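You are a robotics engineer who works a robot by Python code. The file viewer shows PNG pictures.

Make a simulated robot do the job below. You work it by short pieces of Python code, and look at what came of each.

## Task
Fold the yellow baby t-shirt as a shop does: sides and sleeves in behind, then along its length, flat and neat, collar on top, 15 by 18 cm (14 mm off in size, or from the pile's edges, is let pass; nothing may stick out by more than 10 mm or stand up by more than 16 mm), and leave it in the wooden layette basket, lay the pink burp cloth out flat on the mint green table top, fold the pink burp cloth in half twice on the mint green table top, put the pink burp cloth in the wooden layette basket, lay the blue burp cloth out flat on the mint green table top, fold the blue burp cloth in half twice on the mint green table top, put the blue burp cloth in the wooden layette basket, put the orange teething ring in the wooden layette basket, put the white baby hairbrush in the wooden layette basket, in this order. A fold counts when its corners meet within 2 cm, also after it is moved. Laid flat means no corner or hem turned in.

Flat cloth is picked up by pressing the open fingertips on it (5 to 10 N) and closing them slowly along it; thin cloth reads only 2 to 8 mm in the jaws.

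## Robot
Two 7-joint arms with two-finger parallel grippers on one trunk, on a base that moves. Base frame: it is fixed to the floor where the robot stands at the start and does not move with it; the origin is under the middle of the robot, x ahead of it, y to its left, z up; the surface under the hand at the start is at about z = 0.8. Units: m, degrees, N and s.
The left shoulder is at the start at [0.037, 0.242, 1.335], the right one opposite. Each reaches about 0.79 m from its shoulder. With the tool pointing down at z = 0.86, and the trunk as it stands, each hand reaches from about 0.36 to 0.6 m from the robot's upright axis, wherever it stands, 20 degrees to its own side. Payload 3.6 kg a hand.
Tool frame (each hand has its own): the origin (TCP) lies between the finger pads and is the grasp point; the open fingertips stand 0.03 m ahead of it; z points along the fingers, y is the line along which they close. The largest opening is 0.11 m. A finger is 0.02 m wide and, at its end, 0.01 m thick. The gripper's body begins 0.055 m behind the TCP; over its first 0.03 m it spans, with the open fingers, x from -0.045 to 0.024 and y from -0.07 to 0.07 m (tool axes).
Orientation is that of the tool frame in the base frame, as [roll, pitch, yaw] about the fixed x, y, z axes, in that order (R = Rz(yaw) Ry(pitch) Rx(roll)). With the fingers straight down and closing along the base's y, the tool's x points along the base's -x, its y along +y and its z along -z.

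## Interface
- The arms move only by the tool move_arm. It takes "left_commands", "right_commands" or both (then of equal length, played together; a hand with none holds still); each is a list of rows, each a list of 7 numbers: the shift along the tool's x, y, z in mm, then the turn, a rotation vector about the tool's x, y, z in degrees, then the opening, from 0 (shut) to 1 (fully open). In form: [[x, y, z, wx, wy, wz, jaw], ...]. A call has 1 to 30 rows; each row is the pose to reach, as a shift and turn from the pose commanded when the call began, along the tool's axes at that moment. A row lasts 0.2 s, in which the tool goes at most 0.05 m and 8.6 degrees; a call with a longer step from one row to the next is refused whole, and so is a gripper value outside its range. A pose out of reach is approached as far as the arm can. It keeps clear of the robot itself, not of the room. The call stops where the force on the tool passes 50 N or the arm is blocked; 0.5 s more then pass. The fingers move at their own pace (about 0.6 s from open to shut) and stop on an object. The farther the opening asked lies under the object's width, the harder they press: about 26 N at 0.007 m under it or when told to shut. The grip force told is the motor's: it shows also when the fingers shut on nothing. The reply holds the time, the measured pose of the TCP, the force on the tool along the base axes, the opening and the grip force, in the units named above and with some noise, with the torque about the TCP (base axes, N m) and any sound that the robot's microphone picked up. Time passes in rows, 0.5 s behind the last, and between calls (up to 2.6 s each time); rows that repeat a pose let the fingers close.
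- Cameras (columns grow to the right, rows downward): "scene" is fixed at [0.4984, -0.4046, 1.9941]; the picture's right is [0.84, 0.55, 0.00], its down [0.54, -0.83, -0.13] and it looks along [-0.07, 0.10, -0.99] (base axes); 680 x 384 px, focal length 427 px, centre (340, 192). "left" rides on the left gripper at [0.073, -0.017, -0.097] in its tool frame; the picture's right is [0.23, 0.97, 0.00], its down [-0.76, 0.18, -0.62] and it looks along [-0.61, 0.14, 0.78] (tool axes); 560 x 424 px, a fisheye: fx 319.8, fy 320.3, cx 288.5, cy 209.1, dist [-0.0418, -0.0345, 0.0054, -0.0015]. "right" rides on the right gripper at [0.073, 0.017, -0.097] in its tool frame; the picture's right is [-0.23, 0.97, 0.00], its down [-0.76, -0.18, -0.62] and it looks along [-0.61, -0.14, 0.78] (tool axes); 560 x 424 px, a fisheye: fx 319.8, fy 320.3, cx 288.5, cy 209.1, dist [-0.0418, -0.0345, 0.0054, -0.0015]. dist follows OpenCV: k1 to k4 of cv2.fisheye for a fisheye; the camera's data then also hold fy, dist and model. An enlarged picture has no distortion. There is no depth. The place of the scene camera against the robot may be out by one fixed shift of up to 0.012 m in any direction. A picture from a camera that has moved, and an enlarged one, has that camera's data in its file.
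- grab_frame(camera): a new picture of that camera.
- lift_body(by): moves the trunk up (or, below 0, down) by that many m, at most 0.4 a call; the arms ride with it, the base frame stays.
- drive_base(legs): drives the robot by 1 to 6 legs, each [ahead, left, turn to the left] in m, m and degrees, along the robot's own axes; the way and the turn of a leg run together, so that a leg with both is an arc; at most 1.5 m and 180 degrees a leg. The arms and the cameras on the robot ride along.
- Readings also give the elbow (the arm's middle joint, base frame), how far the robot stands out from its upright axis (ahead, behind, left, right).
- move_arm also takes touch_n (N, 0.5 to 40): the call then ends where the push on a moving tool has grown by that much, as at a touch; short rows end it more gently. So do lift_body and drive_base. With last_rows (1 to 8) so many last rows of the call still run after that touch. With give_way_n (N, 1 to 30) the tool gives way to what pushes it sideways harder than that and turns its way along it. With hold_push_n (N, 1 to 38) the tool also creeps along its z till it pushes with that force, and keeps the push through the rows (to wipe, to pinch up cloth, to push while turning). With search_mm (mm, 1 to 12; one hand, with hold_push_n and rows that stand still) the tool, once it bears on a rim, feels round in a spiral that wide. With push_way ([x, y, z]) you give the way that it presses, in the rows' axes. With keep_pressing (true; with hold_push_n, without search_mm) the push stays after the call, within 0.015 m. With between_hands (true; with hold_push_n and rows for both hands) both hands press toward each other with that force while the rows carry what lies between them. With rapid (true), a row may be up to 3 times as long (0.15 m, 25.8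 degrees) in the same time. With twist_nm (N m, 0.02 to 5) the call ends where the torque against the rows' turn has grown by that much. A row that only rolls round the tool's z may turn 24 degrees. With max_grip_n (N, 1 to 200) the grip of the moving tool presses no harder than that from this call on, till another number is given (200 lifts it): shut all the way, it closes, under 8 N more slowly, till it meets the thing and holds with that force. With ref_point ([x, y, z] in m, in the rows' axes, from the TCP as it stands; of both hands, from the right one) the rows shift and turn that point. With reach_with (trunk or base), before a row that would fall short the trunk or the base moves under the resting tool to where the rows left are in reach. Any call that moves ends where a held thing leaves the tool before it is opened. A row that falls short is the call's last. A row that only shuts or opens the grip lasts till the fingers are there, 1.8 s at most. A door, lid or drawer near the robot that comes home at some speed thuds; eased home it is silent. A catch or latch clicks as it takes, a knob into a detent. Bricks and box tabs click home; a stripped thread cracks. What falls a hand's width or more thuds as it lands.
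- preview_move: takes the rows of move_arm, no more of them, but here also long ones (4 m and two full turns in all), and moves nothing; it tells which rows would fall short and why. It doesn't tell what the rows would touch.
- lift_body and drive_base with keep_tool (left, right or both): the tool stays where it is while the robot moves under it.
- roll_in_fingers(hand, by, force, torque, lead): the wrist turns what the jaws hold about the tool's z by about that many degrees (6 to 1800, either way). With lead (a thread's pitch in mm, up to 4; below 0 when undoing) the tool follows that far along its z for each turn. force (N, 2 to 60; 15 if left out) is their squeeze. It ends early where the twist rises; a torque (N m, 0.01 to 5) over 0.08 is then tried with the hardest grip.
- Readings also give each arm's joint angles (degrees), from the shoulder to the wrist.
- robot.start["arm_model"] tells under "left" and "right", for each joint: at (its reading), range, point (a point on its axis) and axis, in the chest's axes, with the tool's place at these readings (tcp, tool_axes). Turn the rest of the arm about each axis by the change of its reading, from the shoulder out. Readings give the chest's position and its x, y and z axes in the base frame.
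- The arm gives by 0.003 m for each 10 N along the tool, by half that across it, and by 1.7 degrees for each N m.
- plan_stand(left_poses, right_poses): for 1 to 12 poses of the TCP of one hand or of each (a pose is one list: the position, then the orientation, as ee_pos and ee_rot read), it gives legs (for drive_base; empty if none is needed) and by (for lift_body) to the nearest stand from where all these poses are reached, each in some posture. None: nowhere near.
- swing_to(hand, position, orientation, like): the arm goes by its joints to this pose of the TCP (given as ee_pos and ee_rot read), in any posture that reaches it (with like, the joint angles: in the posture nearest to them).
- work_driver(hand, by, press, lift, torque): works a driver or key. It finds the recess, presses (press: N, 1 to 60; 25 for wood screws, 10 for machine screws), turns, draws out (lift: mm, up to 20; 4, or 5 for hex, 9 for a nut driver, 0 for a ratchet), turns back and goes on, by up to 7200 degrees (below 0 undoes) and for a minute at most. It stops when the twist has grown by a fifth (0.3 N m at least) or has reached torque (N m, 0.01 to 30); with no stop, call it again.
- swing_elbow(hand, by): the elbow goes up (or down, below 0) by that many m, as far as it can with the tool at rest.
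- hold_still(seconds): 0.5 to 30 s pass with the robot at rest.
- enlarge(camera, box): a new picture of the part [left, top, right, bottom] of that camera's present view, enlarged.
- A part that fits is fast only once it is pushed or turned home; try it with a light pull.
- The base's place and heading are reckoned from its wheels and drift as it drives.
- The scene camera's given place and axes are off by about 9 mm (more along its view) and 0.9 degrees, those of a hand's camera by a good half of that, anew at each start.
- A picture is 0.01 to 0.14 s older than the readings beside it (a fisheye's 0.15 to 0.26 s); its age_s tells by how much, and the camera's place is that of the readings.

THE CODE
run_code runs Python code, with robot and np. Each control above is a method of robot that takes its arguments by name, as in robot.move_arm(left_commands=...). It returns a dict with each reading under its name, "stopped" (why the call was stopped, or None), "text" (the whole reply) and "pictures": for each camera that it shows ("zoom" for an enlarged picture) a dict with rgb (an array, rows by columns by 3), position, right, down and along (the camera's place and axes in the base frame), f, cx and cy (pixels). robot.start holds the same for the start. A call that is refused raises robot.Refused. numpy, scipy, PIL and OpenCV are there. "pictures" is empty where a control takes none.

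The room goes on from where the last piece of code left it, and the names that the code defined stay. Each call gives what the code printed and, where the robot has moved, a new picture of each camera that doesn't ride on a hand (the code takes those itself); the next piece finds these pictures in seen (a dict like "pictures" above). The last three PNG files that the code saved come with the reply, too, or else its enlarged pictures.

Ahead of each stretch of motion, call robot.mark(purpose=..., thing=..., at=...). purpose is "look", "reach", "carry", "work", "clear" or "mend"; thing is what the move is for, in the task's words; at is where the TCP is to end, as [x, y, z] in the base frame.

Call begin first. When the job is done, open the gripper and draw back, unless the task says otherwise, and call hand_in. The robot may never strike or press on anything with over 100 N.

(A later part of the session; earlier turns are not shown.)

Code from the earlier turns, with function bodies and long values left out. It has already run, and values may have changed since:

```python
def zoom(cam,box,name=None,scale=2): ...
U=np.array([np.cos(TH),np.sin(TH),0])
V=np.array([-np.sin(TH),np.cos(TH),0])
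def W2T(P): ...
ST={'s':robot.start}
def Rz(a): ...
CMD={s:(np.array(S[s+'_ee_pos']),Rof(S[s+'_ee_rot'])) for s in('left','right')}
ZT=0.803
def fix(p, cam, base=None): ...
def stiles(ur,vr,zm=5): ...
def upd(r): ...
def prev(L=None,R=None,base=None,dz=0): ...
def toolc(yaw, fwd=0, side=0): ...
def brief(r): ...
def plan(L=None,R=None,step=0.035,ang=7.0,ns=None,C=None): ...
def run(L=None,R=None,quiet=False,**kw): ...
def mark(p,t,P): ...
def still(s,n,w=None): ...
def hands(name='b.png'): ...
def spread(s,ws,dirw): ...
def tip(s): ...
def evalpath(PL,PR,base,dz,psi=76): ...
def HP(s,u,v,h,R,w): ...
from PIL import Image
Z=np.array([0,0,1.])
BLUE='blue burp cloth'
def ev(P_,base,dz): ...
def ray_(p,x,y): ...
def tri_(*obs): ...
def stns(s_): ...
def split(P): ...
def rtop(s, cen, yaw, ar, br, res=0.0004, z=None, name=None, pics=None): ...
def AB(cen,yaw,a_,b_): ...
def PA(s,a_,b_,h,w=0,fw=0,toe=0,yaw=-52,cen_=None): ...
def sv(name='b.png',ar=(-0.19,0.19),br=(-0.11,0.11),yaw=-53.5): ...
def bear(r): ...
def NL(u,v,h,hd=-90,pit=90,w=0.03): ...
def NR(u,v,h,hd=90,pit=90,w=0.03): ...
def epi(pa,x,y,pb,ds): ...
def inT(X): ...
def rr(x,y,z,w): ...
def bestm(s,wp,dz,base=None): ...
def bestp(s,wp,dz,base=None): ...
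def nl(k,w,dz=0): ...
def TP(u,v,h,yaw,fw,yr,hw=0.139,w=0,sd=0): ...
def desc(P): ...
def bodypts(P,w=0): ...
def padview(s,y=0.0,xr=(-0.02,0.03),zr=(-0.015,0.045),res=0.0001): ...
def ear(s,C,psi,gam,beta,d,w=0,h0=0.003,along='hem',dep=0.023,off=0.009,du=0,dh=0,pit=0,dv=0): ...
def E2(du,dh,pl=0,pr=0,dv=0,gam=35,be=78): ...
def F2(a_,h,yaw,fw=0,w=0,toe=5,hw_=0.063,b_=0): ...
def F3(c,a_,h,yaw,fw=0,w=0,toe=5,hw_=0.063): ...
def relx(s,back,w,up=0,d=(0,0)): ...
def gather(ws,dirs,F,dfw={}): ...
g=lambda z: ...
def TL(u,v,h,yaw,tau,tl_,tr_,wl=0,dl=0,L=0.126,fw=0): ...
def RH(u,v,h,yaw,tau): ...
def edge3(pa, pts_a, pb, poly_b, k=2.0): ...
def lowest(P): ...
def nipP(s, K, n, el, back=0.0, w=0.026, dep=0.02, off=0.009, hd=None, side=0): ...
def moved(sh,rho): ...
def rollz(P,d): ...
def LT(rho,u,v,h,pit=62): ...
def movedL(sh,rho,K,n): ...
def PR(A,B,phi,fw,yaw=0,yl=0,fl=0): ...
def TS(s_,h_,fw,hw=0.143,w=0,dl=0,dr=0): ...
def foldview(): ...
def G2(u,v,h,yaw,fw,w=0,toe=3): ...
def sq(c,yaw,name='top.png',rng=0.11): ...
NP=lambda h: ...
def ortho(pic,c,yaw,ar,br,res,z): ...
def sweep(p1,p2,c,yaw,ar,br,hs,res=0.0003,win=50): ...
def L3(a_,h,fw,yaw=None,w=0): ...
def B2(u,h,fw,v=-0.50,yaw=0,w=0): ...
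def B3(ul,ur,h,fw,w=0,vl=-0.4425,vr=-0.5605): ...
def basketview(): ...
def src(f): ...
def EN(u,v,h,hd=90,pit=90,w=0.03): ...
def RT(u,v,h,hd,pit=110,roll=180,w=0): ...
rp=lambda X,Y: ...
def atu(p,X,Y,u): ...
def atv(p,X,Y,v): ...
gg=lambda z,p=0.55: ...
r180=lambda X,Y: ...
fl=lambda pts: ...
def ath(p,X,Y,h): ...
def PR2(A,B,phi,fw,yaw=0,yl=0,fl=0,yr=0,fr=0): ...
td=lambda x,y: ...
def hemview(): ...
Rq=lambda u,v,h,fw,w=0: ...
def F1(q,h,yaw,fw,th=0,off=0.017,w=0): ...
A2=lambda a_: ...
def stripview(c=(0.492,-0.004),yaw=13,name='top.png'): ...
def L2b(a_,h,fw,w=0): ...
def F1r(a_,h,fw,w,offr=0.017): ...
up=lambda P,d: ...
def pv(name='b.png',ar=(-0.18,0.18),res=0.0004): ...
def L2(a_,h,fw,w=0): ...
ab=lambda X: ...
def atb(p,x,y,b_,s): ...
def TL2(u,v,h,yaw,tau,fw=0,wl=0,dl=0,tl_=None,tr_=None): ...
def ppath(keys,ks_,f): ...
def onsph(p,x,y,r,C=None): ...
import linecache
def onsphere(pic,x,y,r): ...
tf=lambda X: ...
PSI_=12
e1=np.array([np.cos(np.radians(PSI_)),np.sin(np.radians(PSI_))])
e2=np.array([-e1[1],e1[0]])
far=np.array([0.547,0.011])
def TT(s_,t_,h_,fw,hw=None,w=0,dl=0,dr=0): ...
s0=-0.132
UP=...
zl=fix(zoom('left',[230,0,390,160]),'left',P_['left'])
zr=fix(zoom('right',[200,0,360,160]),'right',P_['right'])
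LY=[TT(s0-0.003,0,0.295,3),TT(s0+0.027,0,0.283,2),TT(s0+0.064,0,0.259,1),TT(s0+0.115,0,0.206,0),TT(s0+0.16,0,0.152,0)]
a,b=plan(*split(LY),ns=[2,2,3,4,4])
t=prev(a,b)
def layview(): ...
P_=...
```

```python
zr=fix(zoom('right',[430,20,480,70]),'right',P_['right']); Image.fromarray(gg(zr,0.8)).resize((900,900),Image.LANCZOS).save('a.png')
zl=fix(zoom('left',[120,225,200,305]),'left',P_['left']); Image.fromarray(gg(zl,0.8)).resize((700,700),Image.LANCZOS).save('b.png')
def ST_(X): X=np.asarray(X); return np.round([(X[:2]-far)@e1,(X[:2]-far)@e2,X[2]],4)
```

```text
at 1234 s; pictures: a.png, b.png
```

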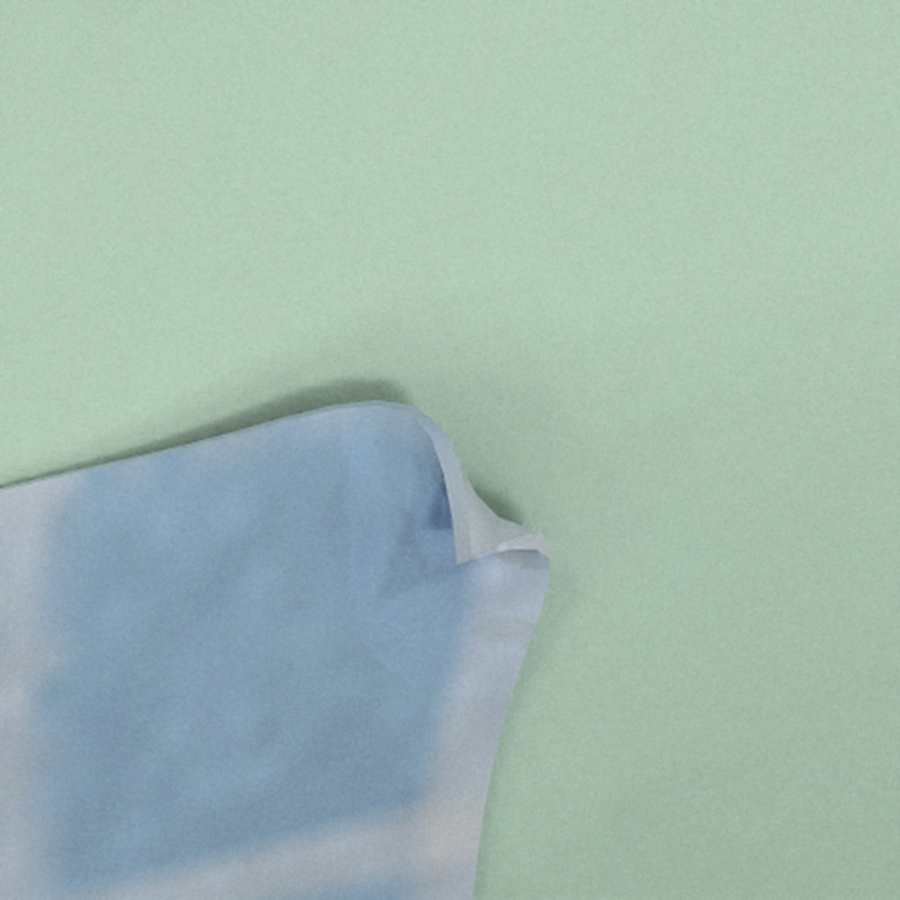

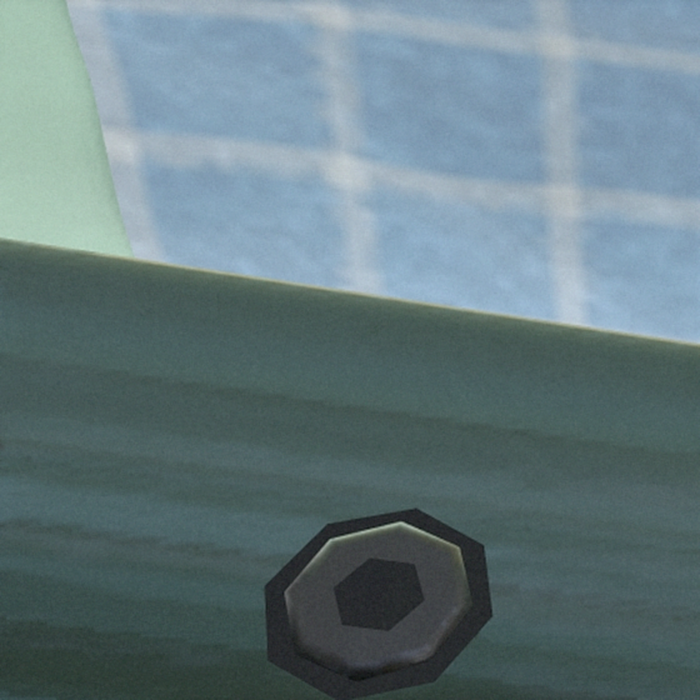

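```python
k_=560/900
def at_h(p,x,y,h):
    o,d=ray_(p,x,y); k=(ZT+h-o[2])/d[2]; return W2T(o+d*k)-[0,0,ZT]
for h in(-0.002,0.002,0.006,0.010,0.014): print(h,'tip',ST_(at_h(zr,458*k_,562*k_,h)),'side end',ST_(at_h(zr,405*k_,404*k_,h)),'hem end',ST_(at_h(zr,548*k_,548*k_,h)),'notch',ST_(at_h(zr,492*k_,512*k_,h)))
print('stripe1 side',ST_(at_h(zr,20*k_,482*k_,-0.002)),'stripe1 hem',ST_(at_h(zr,478*k_,835*k_,-0.002)))
print(ST_(W2T(zr['position'])-[0,0,ZT]))
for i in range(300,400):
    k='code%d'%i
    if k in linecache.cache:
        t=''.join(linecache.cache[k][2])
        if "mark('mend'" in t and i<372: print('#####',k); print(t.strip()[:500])
```

```text
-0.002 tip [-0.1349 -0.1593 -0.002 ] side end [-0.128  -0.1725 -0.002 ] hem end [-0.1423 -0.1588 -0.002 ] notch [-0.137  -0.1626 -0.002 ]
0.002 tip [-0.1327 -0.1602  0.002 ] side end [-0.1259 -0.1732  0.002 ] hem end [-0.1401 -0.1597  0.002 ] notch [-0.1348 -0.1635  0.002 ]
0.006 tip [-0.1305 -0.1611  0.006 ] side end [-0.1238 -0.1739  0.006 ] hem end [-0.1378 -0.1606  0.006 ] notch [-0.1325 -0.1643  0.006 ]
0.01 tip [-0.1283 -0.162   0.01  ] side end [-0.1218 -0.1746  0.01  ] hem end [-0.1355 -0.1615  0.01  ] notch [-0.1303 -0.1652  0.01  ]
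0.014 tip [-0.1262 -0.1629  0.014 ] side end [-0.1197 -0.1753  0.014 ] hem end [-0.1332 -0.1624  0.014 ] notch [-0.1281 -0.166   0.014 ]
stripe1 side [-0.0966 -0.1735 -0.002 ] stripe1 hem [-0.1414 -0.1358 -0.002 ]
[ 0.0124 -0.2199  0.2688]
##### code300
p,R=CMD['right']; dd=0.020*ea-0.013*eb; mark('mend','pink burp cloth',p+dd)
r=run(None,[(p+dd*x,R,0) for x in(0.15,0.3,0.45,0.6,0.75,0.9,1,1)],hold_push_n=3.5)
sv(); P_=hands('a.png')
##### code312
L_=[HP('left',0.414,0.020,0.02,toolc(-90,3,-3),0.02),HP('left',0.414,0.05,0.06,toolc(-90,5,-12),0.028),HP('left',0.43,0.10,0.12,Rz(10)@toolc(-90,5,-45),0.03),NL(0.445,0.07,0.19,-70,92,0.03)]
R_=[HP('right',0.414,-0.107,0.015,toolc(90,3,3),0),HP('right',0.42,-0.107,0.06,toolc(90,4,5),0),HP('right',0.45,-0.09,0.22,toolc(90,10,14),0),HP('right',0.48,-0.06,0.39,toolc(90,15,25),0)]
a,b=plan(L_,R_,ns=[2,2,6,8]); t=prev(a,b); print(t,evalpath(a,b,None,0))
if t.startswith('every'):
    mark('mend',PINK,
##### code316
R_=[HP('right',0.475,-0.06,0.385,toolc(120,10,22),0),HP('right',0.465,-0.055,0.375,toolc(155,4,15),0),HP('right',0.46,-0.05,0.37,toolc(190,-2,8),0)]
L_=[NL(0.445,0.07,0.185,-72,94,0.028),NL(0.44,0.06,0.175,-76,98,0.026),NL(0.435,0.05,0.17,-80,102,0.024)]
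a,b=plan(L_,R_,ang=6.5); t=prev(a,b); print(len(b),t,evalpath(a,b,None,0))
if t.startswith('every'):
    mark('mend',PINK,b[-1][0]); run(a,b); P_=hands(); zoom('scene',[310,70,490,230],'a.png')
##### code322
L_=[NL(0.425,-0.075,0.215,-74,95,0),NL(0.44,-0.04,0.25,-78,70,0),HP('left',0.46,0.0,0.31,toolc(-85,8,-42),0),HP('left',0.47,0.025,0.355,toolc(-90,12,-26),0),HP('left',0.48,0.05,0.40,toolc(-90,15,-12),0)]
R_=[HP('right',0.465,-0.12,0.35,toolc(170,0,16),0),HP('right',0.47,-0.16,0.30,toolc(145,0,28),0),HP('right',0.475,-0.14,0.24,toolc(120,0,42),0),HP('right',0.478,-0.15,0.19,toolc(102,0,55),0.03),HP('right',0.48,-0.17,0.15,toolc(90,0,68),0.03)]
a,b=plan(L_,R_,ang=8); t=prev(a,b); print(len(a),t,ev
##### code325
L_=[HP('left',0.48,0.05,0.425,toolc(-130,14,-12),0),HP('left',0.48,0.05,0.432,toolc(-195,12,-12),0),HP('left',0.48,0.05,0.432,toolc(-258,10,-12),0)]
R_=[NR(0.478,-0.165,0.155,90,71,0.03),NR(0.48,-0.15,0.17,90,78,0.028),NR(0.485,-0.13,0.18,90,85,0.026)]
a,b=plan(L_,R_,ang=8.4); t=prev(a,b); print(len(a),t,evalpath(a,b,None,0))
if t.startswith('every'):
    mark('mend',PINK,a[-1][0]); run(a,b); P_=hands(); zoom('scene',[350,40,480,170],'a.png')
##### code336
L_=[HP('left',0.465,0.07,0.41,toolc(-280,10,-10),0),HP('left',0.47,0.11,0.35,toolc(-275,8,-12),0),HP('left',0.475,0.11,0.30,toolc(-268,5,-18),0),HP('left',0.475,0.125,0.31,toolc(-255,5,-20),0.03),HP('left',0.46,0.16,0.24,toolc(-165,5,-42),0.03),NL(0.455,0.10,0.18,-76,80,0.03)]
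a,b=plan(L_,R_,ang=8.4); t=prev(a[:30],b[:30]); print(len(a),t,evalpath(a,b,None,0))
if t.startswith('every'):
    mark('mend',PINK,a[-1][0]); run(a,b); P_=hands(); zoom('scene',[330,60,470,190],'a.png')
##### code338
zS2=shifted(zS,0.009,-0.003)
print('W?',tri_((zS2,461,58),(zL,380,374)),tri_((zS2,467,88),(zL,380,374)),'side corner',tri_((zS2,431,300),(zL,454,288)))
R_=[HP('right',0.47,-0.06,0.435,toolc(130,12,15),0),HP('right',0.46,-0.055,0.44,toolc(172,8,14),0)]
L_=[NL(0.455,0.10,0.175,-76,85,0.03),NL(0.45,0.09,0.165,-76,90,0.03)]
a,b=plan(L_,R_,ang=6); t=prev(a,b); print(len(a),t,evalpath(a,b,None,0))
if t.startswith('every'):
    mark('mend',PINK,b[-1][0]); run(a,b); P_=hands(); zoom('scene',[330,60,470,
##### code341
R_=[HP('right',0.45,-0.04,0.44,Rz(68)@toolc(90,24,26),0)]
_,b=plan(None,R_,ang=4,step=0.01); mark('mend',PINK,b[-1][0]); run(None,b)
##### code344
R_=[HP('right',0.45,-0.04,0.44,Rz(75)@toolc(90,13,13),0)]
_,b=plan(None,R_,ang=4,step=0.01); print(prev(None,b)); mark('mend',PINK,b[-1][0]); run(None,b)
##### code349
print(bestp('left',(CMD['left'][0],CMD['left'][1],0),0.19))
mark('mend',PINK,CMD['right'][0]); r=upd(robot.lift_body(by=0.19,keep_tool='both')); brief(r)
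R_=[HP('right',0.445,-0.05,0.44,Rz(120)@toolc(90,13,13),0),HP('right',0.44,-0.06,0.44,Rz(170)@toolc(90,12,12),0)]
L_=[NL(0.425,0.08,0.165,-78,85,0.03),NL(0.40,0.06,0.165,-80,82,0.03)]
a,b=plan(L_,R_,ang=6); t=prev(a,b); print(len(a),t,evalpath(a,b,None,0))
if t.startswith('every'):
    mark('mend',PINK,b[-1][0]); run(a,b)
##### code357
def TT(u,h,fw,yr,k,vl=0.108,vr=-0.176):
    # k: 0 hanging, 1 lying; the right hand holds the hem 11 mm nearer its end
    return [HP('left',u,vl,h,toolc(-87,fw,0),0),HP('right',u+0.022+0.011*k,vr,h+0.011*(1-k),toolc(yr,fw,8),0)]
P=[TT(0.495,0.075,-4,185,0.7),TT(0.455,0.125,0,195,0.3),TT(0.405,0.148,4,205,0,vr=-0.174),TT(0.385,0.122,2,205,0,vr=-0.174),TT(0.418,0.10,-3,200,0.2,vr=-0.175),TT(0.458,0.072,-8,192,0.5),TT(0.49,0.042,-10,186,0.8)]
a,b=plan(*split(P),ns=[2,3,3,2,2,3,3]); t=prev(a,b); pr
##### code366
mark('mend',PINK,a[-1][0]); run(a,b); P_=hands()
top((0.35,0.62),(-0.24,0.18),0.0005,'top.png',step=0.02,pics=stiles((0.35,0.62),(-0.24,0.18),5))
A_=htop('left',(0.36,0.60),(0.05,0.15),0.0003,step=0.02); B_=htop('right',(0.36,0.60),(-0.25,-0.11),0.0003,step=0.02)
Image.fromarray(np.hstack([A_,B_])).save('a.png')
at 1234 s; pictures: none, as the robot has not moved
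```

```python
far=far+e1*(-0.146)+e2*(-0.0135); PSI_=14; e1=np.array([np.cos(np.radians(PSI_)),np.sin(np.radians(PSI_))]); e2=np.array([-e1[1],e1[0]]); print(far,ST_(tip('left')),ST_(tip('right')))
FO=[TT(0.154,0.005,0.124,-1,0.150),TT(0.121,0.003,0.10,5,0.1505),TT(0.087,0.002,0.072,12,0.151),TT(0.066,0.002,0.048,17,0.151)]
print(ev(FO,None,-0.07),ev([TT(0.025,0,0.01,25,0.152)],None,-0.07))
mark('work',BLUE,FO[-1][0][0]); r=upd(robot.lift_body(by=-0.07,keep_tool='both')); brief(r)
a,b=plan(*split(FO),ns=[2,2,3,2]); t=prev(a,b); print(t,evalpath(a,b,None,0))
def foldview2(sc=True):
    A_=rtop('left',tuple(far),PSI_,(-0.025,0.175),(0.09,0.18),0.00025,z=ZT-0.003); B_2=rtop('right',tuple(far),PSI_,(-0.025,0.175),(-0.18,-0.09),0.00025,z=ZT-0.002)
    Image.fromarray(np.hstack([A_,B_2])).save('a.png')
    if sc: Image.fromarray(rtop('scene',(far[0]-0.009,far[1]+0.003),PSI_,(-0.03,0.19),(-0.19,0.19),0.0003,pics=stiles((far[0]-0.08,far[0]+0.24),(far[1]-0.2,far[1]+0.23),6))).save('top.png')
if t.startswith('every'):
    run(a,b); P_=hands('b.png'); foldview2()
```

```text
[ 0.407  -0.0326] [0.1806 0.1562 0.1477] [ 0.1699 -0.1426  0.1494]
(15.0, 0.176, 62.0, 0.157) (7.0, 0.18, 121.0, 0.098)
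t 1235.4 stopped: None
 left: tip uvh [0.5447 0.1631 0.1483] F [-0.2, 0.2, 0.0] w 0.0017 g 26.4 q [  86   38  -64   91  130 -136   22] elbow [0.34 0.35 1.09]
 right: tip uvh [ 0.6067 -0.1298  0.1494] F [-1.0, -0.3, 1.3] w 0.0019 g 26.4 q [ 109    9 -100   58  134 -105  -21] elbow [ 0.39 -0.32  1.18]
 base [-0.005 -0.062] 0.1 chest z 1.1463
every row is in reach (14, np.float64(0.176), 61, np.float64(0.154))
t 1237.9 stopped: None
 left: tip uvh [0.4335 0.1318 0.0428] F [0.2, 0.5, -0.1] w 0.0017 g 25.9 q [  65   46  -68  130   95 -125   41] elbow [0.28 0.39 1.01]
 right: tip uvh [ 0.5064 -0.161   0.0442] F [-2.0, -0.1, 0.6] w 0.0019 g 25.6 q [ 100   32 -105  110   92  -82    3] elbow [ 0.36 -0.44  1.13]
 base [-0.005 -0.062] 0.1 chest z 1.1463
  ["left joints allow a turn about the tool's z of: [210.0, -130.0]", "right joints allow a turn about the tool's z of: [170.0, -170.0]"]
at 1238 s; pictures: scene, b.png, a.png, top.png
```

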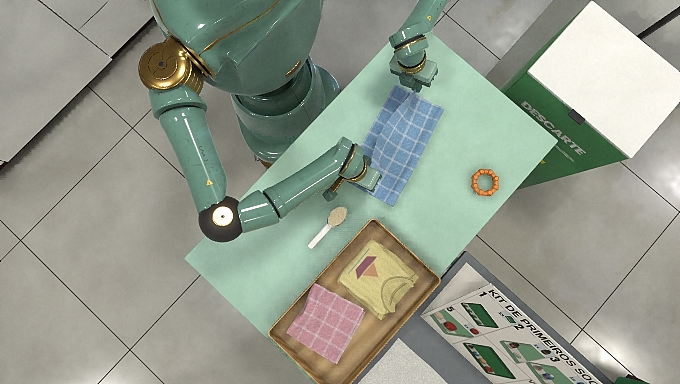

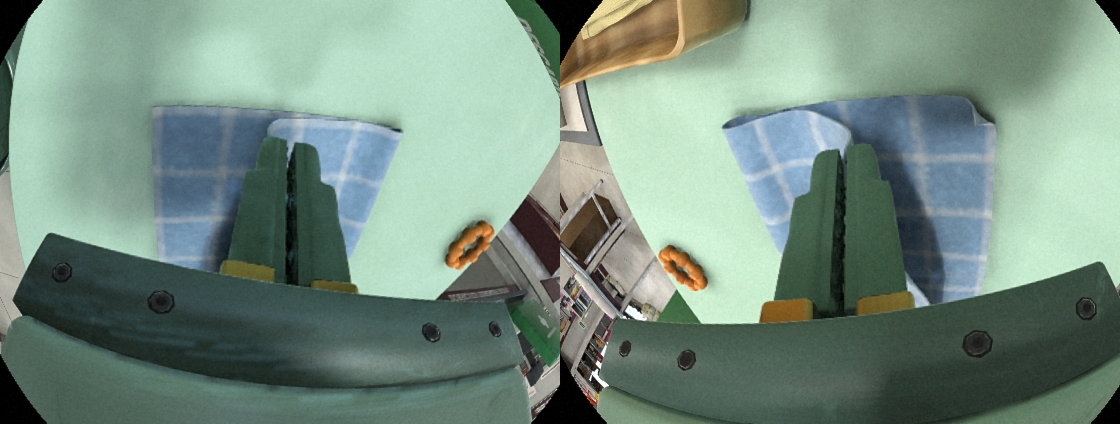

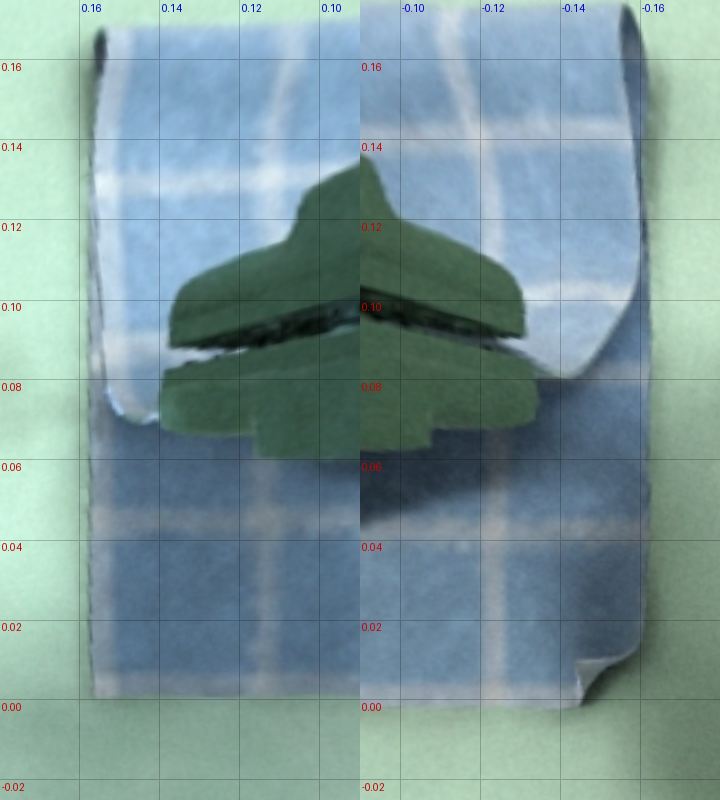

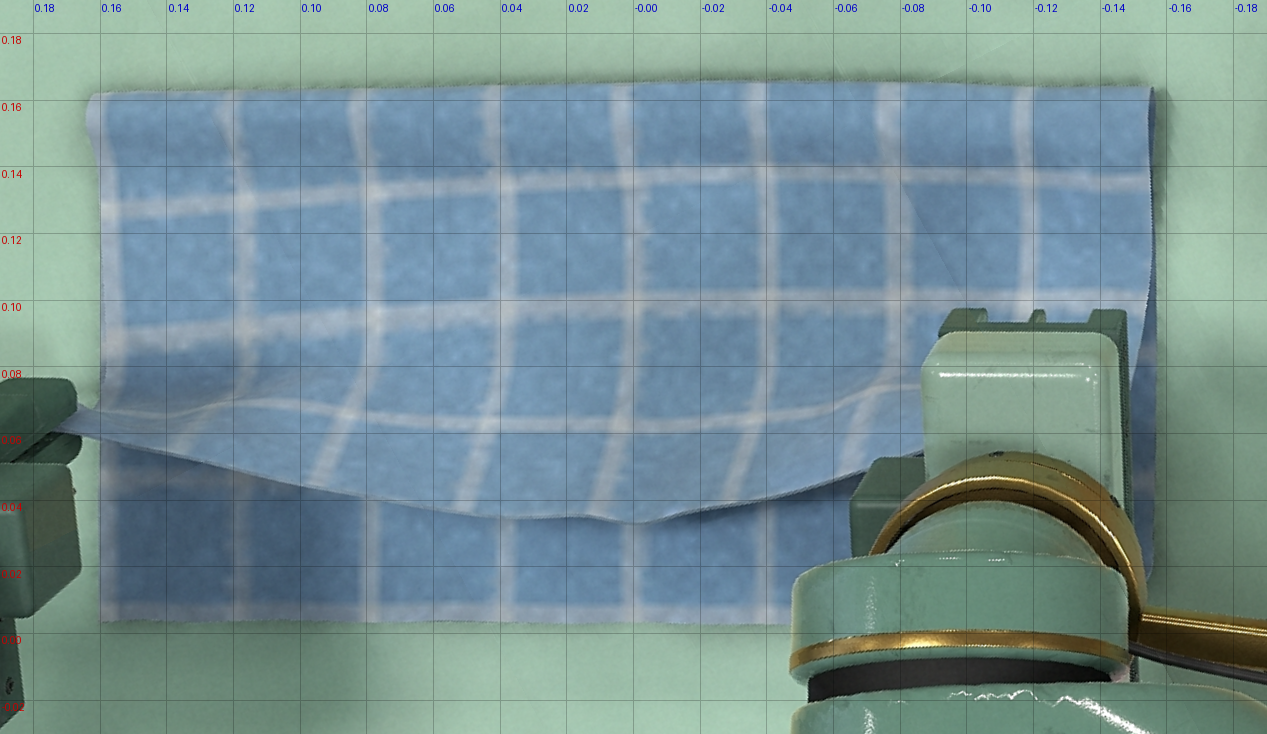

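```python
zr_a=zr
zr_b=fix(zoom('right',[385,80,455,150]),'right',P_['right']); Image.fromarray(gg(zr_b,0.7)).resize((900,900),Image.LANCZOS).save('a.png')
print(ST_(tip('left')),ST_(tip('right')))
```

```text
[0.0655 0.1531 0.0428] [ 0.0654 -0.1486  0.0442]
at 1238 s; pictures: a.png
```

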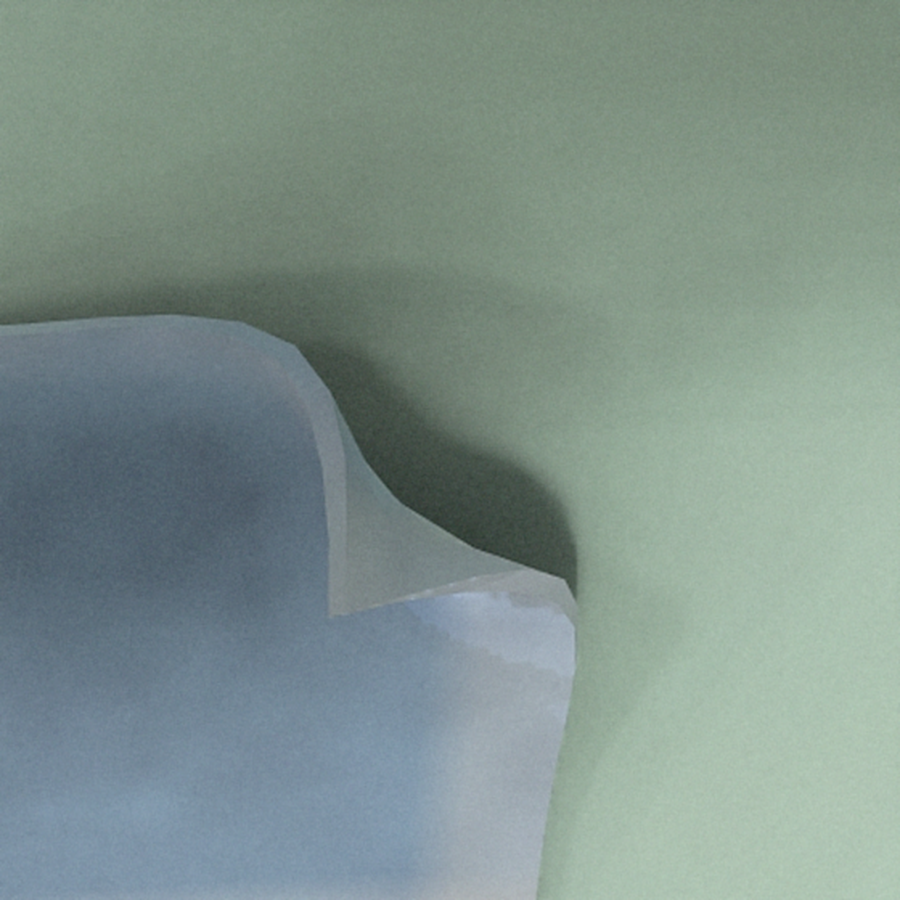

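```python
for n_,pa,pb in(('tip',(458,562),(330,615)),('hem end',(545,538),(566,580)),('stripe1/hem',(478,835),(537,895)),('notch',(492,512),(400,503))):
    X,e=tri_((zr_a,pa[0]*k_,pa[1]*k_),(zr_b,pb[0]*k_,pb[1]*k_)); print(n_,ST_(X),e)
print(ST_(W2T(zr_b['position'])-[0,0,ZT]))
for h in(-0.002,0.002,0.006,0.010): print(h,ST_(at_h(zr_b,330*k_,615*k_,h)),ST_(at_h(zr_a,458*k_,562*k_,h)))
```

```text
tip [ 0.0102 -0.1477  0.0063] 0.0004
hem end [-0.0011 -0.1455 -0.0012] 0.0009
stripe1/hem [-0.0029 -0.1207 -0.0086] 0.0006
notch [ 0.0067 -0.1508  0.0027] 0.0005
[ 0.0154 -0.2185  0.1541]
-0.002 [ 0.0097 -0.1432 -0.002 ] [ 0.006  -0.1461 -0.002 ]
0.002 [ 0.0098 -0.1452  0.002 ] [ 0.0082 -0.1471  0.002 ]
0.006 [ 0.01   -0.1471  0.006 ] [ 0.0103 -0.148   0.006 ]
0.01 [ 0.0101 -0.149   0.01  ] [ 0.0125 -0.149   0.01  ]
at 1238 s; pictures: none, as the robot has not moved
```

```python
def SP(s,s_,t_,h_,fw,w=0,toe=0):
    q=far+e1*s_+e2*t_; sg=1 if s=='left' else -1
    return HP(s,q[0],q[1],h_,Rz(PSI_)@toolc(-90*sg,fw,-sg*toe),w)
L_=[SP('left',0.056,0.154,0.04,17),SP('left',0.05,0.153,0.035,17),SP('left',0.045,0.151,0.032,17),SP('left',0.04,0.147,0.03,17)]
R_=[SP('right',0.046,-0.146,0.024,20),SP('right',0.031,-0.146,0.011,22),SP('right',0.018,-0.151,0.0095,22),SP('right',0.004,-0.158,0.0095,22)]
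a,b=plan(L_,R_,ns=[2,2,2,2]); t=prev(a,b); print(t,evalpath(a,b,None,0),[td(x,y) for x,y in zip(a,b)])
if t.startswith('every'):
    mark('mend',BLUE,b[-1][0]); run(a,b); P_=hands('b.png')
    zr_c=fix(zoom('right',[230,80,370,220]),'right',P_['right']); Image.fromarray(gg(zr_c,0.6)).resize((900,900),Image.LANCZOS).save('a.png')
    Image.fromarray(rtop('scene',(far[0]-0.009,far[1]+0.003),PSI_,(-0.03,0.19),(-0.19,0.19),0.0003,pics=stiles((far[0]-0.08,far[0]+0.24),(far[1]-0.2,far[1]+0.23),6))).save('top.png')
```

```text
every row is in reach (11, np.float64(0.177), 112, np.float64(0.131)) [0.301, 0.301, 0.3, 0.3, 0.302, 0.304, 0.306, 0.308]
t 1240.2 stopped: None
 left: tip uvh [0.4106 0.1197 0.025 ] F [0.1, 0.5, -0.4] w 0.0017 g 25.8 q [  62   45  -71  133   91 -127   47] elbow [0.28 0.38 1.  ]
 right: tip uvh [ 0.4494 -0.1851  0.0067] F [-1.6, 0.5, 1.1] w 0.0019 g 25.8 q [  96   39 -111  125   73  -81   17] elbow [ 0.34 -0.48  1.11]
 base [-0.005 -0.062] 0.1 chest z 1.1447
  ["left joints allow a turn about the tool's z of: [220.0, -120.0]", "right joints allow a turn about the tool's z of: [160.0, -200.0]"]
at 1240 s; pictures: scene, b.png, a.png, top.png
```

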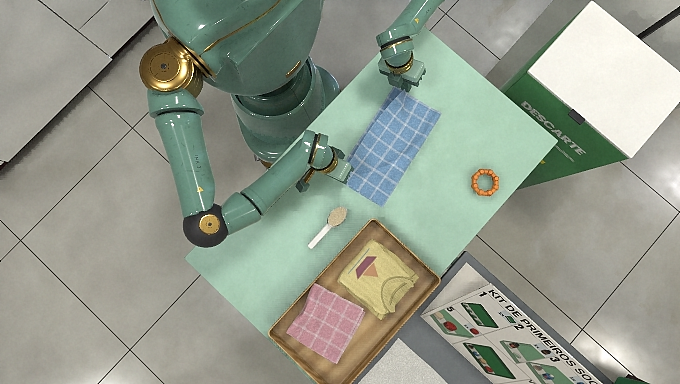

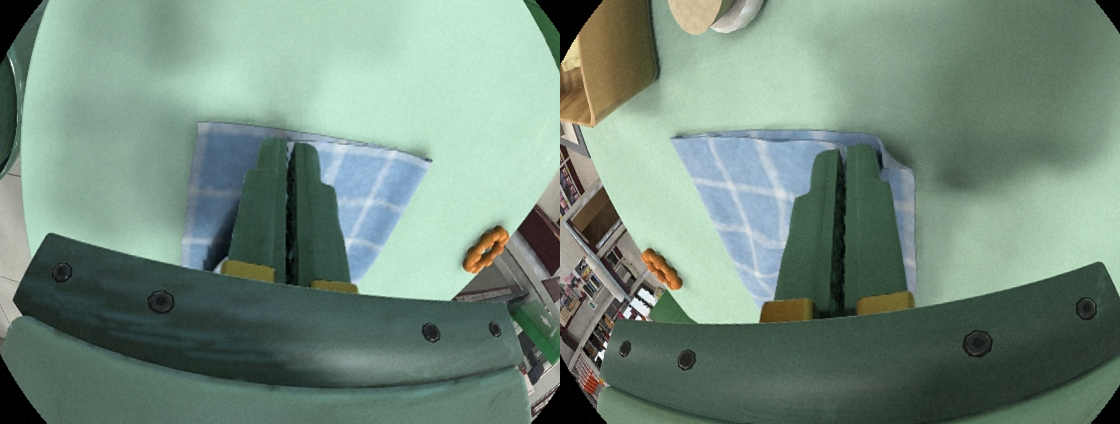

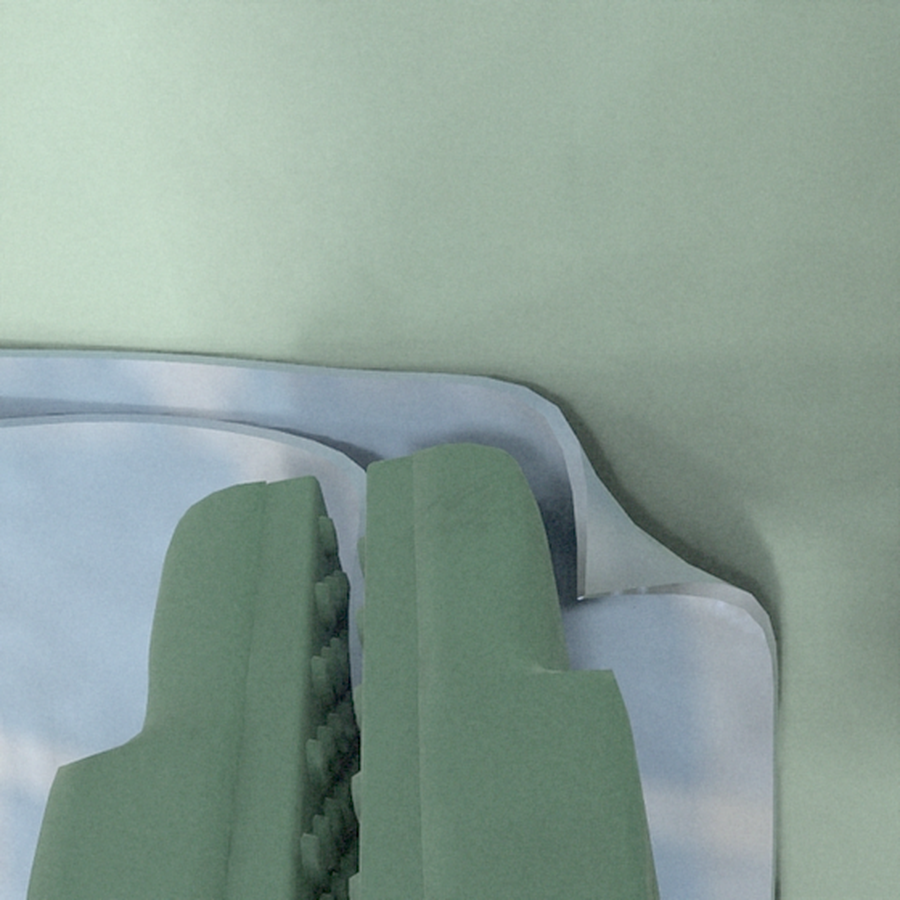

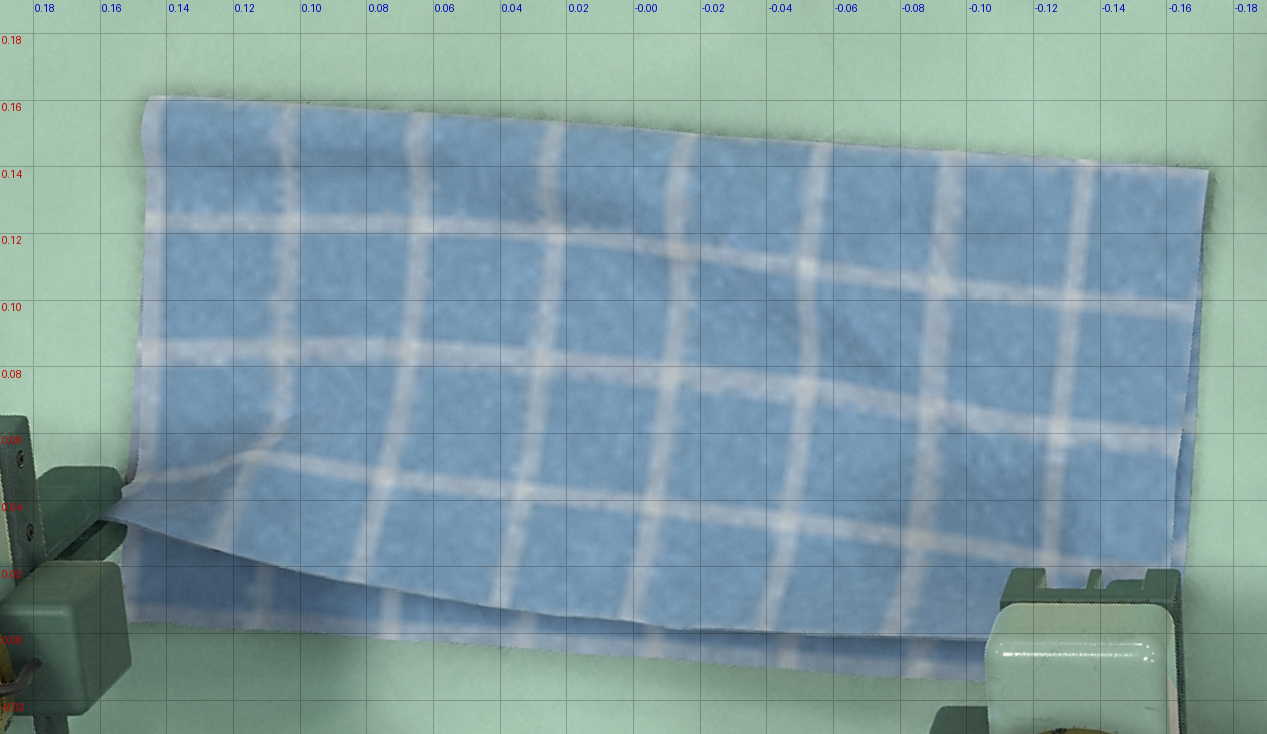

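```python
print(src(spread))
print('flap tip',ST_(at_h(zr_c,583*k_,597*k_,0.0063)),'hem',ST_(at_h(zr_c,775*k_,800*k_,-0.002)),'side',ST_(at_h(zr_c,300*k_,366*k_,-0.002)),'tips',ST_(tip('left')),ST_(tip('right')))
A_=rtop('left',tuple(far),PSI_,(-0.035,0.165),(0.08,0.17),0.00025,z=ZT-0.003); B_2=rtop('right',tuple(far),PSI_,(-0.035,0.165),(-0.19,-0.10),0.00025,z=ZT-0.002)
Image.fromarray(np.hstack([A_,B_2])).save('a.png')
```

```text
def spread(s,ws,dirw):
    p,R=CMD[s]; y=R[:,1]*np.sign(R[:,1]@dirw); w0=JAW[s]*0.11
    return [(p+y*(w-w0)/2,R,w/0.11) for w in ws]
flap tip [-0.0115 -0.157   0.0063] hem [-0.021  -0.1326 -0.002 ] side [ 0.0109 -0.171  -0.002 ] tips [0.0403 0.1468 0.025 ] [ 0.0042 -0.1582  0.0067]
at 1240 s; pictures: a.png
```

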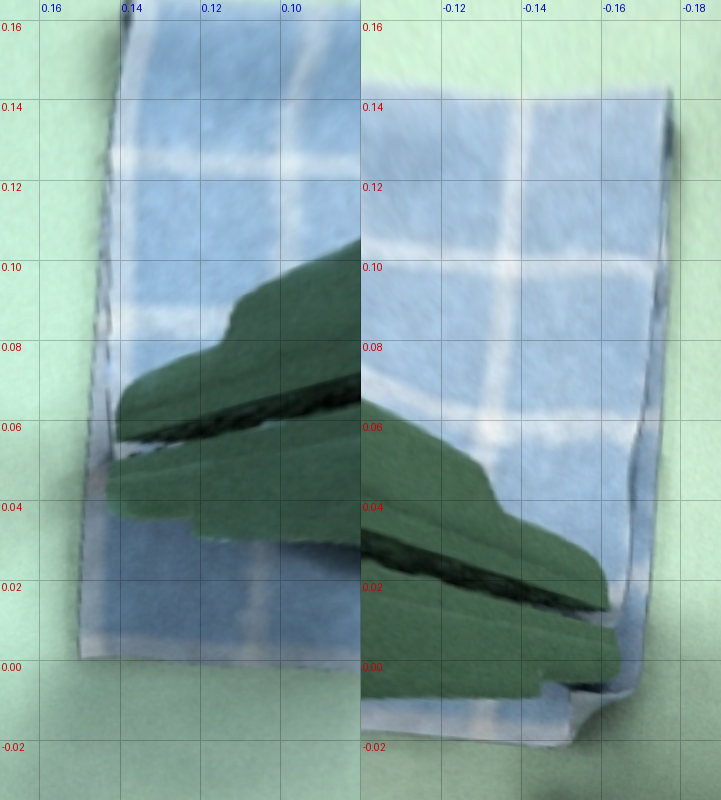

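```python
def SPy(s,s_,t_,h_,fw,w=0,toe=0,dy=-4):
    q=far+e1*s_+e2*t_; sg=1 if s=='left' else -1
    return HP(s,q[0],q[1],h_,Rz(PSI_+dy)@toolc(-90*sg,fw,-sg*toe),w)
L_=[SPy('left',0.034,0.1475,0.018,16,dy=-2),SPy('left',0.030,0.1475,0.013,15)]
R_=[SPy('right',0.006,-0.160,0.0095,8,dy=-2),SPy('right',0.006,-0.161,0.007,-4)]
a,b=plan(L_,R_,ns=[2,2]); t=prev(a,b); print(t,evalpath(a,b,None,0),[td(x,y) for x,y in zip(a,b)])
if t.startswith('every'):
    mark('work',BLUE,b[-1][0]); run(a,b,quiet=True); tq0={s:np.array(ST['s'][s+'_ft_torque']) for s in('left','right')}
    r=run(None,still('right',3),hold_push_n=4); P_=hands('b.png')
    zr_c=fix(zoom('right',[230,80,370,220]),'right',P_['right']); Image.fromarray(gg(zr_c,0.6)).resize((900,900),Image.LANCZOS).save('a.png')
```

```text
every row is in reach (11, np.float64(0.184), 103, np.float64(0.13)) [0.308, 0.309, 0.309, 0.309]
t 1242.3 stopped: None
 left: tip uvh [0.4007 0.1183 0.0081] F [0.2, 0.2, -0.1] w 0.0017 g 26.5 q [  59   46  -71  132   88 -122   39] elbow [0.27 0.39 0.99]
 right: tip uvh [ 0.4515 -0.1869  0.0011] F [-0.6, -0.1, 3.1] w 0.0019 g 26.0 q [  99   30 -110  104  112  -85   -2] elbow [ 0.36 -0.44  1.12]
 base [-0.005 -0.062] 0.1 chest z 1.1448
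  ["right joints allow a turn about the tool's z of: [190.0, -180.0]"]
at 1242 s; pictures: scene, b.png, a.png
```

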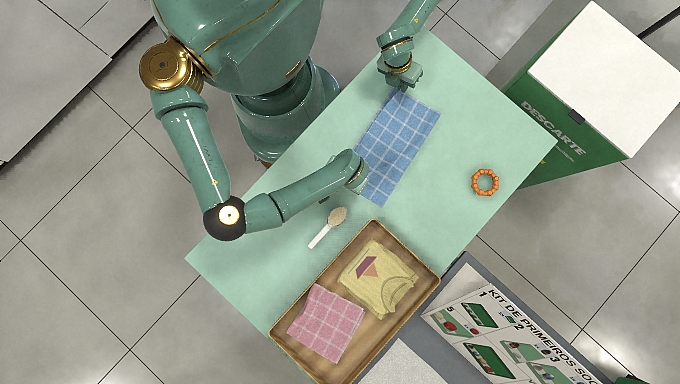

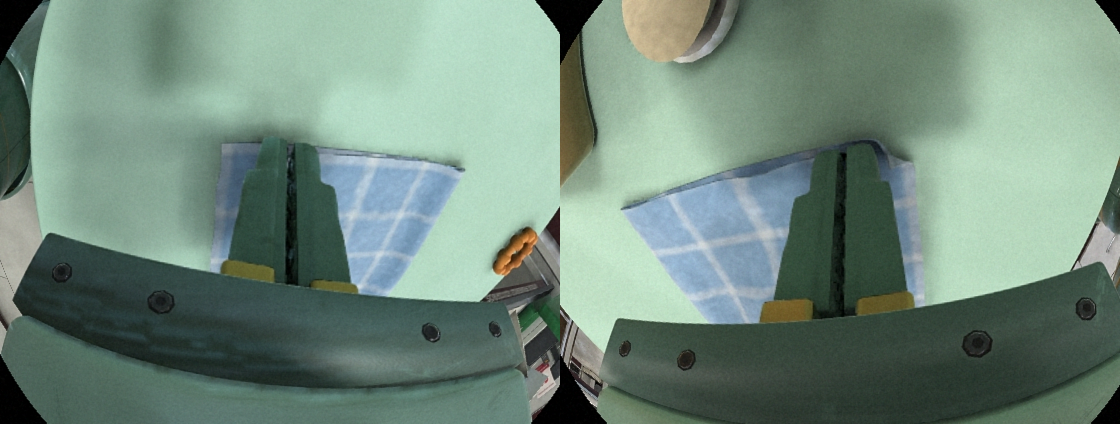

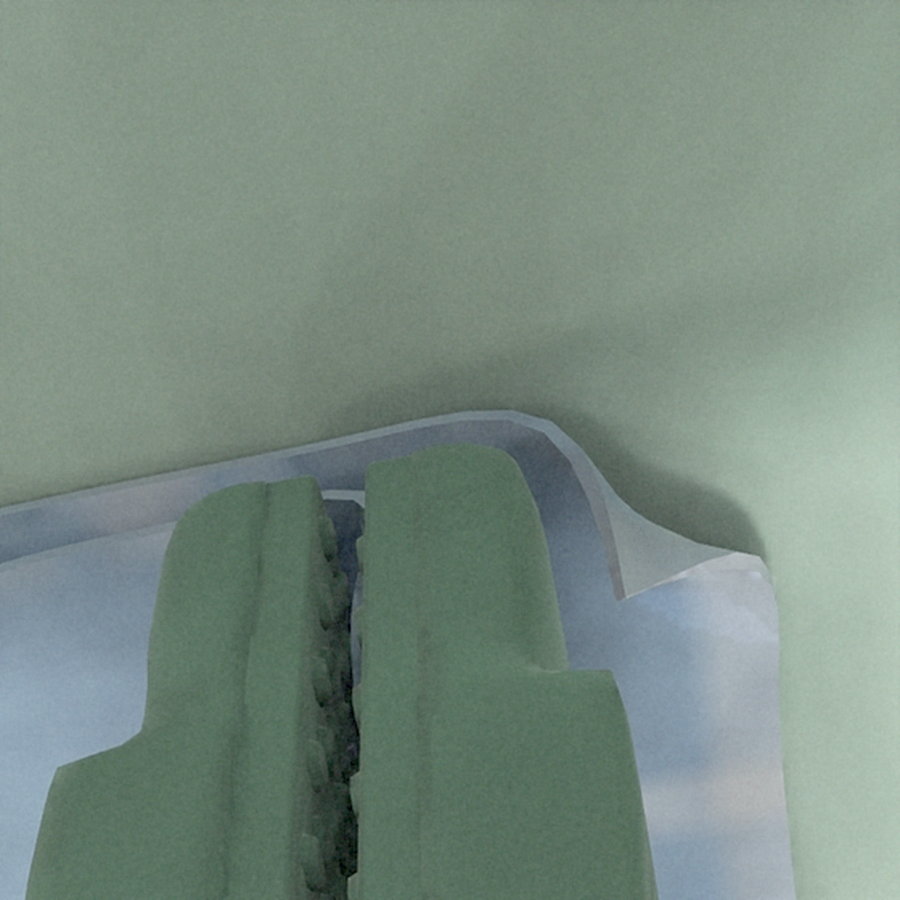

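```python
print('flap tip',ST_(at_h(zr_c,622*k_,598*k_,0.0063)),ST_(tip('right')))
p,R=CMD['right']; E1=e1[0]*U+e1[1]*V; y=R[:,1]*np.sign(R[:,1]@(-E1)); y=y-Z*(y@Z)
ws=[0.008,0.012,0.016,0.02,0.024,0.028]; wl=[0.0]+ws; wp=ws+[ws[-1]]
rows=[(p+y*(x-0.002)/2,R,w/0.11) for w,x in zip(wl,wp)]
mark('mend',BLUE,rows[-1][0]); r=run(None,rows,hold_push_n=5); P_=hands('b.png')
zr_d=fix(zoom('right',[230,80,390,240]),'right',P_['right']); Image.fromarray(gg(zr_d,0.6)).resize((900,900),Image.LANCZOS).save('a.png')
```

```text
flap tip [-0.011  -0.1563  0.0063] [ 0.0058 -0.1605  0.0011]
t 1244.1 stopped: None
 left: tip uvh [0.4007 0.1181 0.0081] F [0.0, 0.4, 0.0] w 0.0017 g 26.0 q [  59   46  -71  132   88 -122   39] elbow [0.27 0.39 0.99]
 right: tip uvh [ 0.4393 -0.1892 -0.0019] F [-0.2, -0.8, 5.7] w 0.028 g 0.7 q [  99   31 -110  107  110  -85    0] elbow [ 0.36 -0.44  1.12]
 base [-0.005 -0.062] 0.1 chest z 1.1448
  ["right joints allow a turn about the tool's z of: [190.0, -180.0]"]
at 1244 s; pictures: scene, b.png, a.png
```

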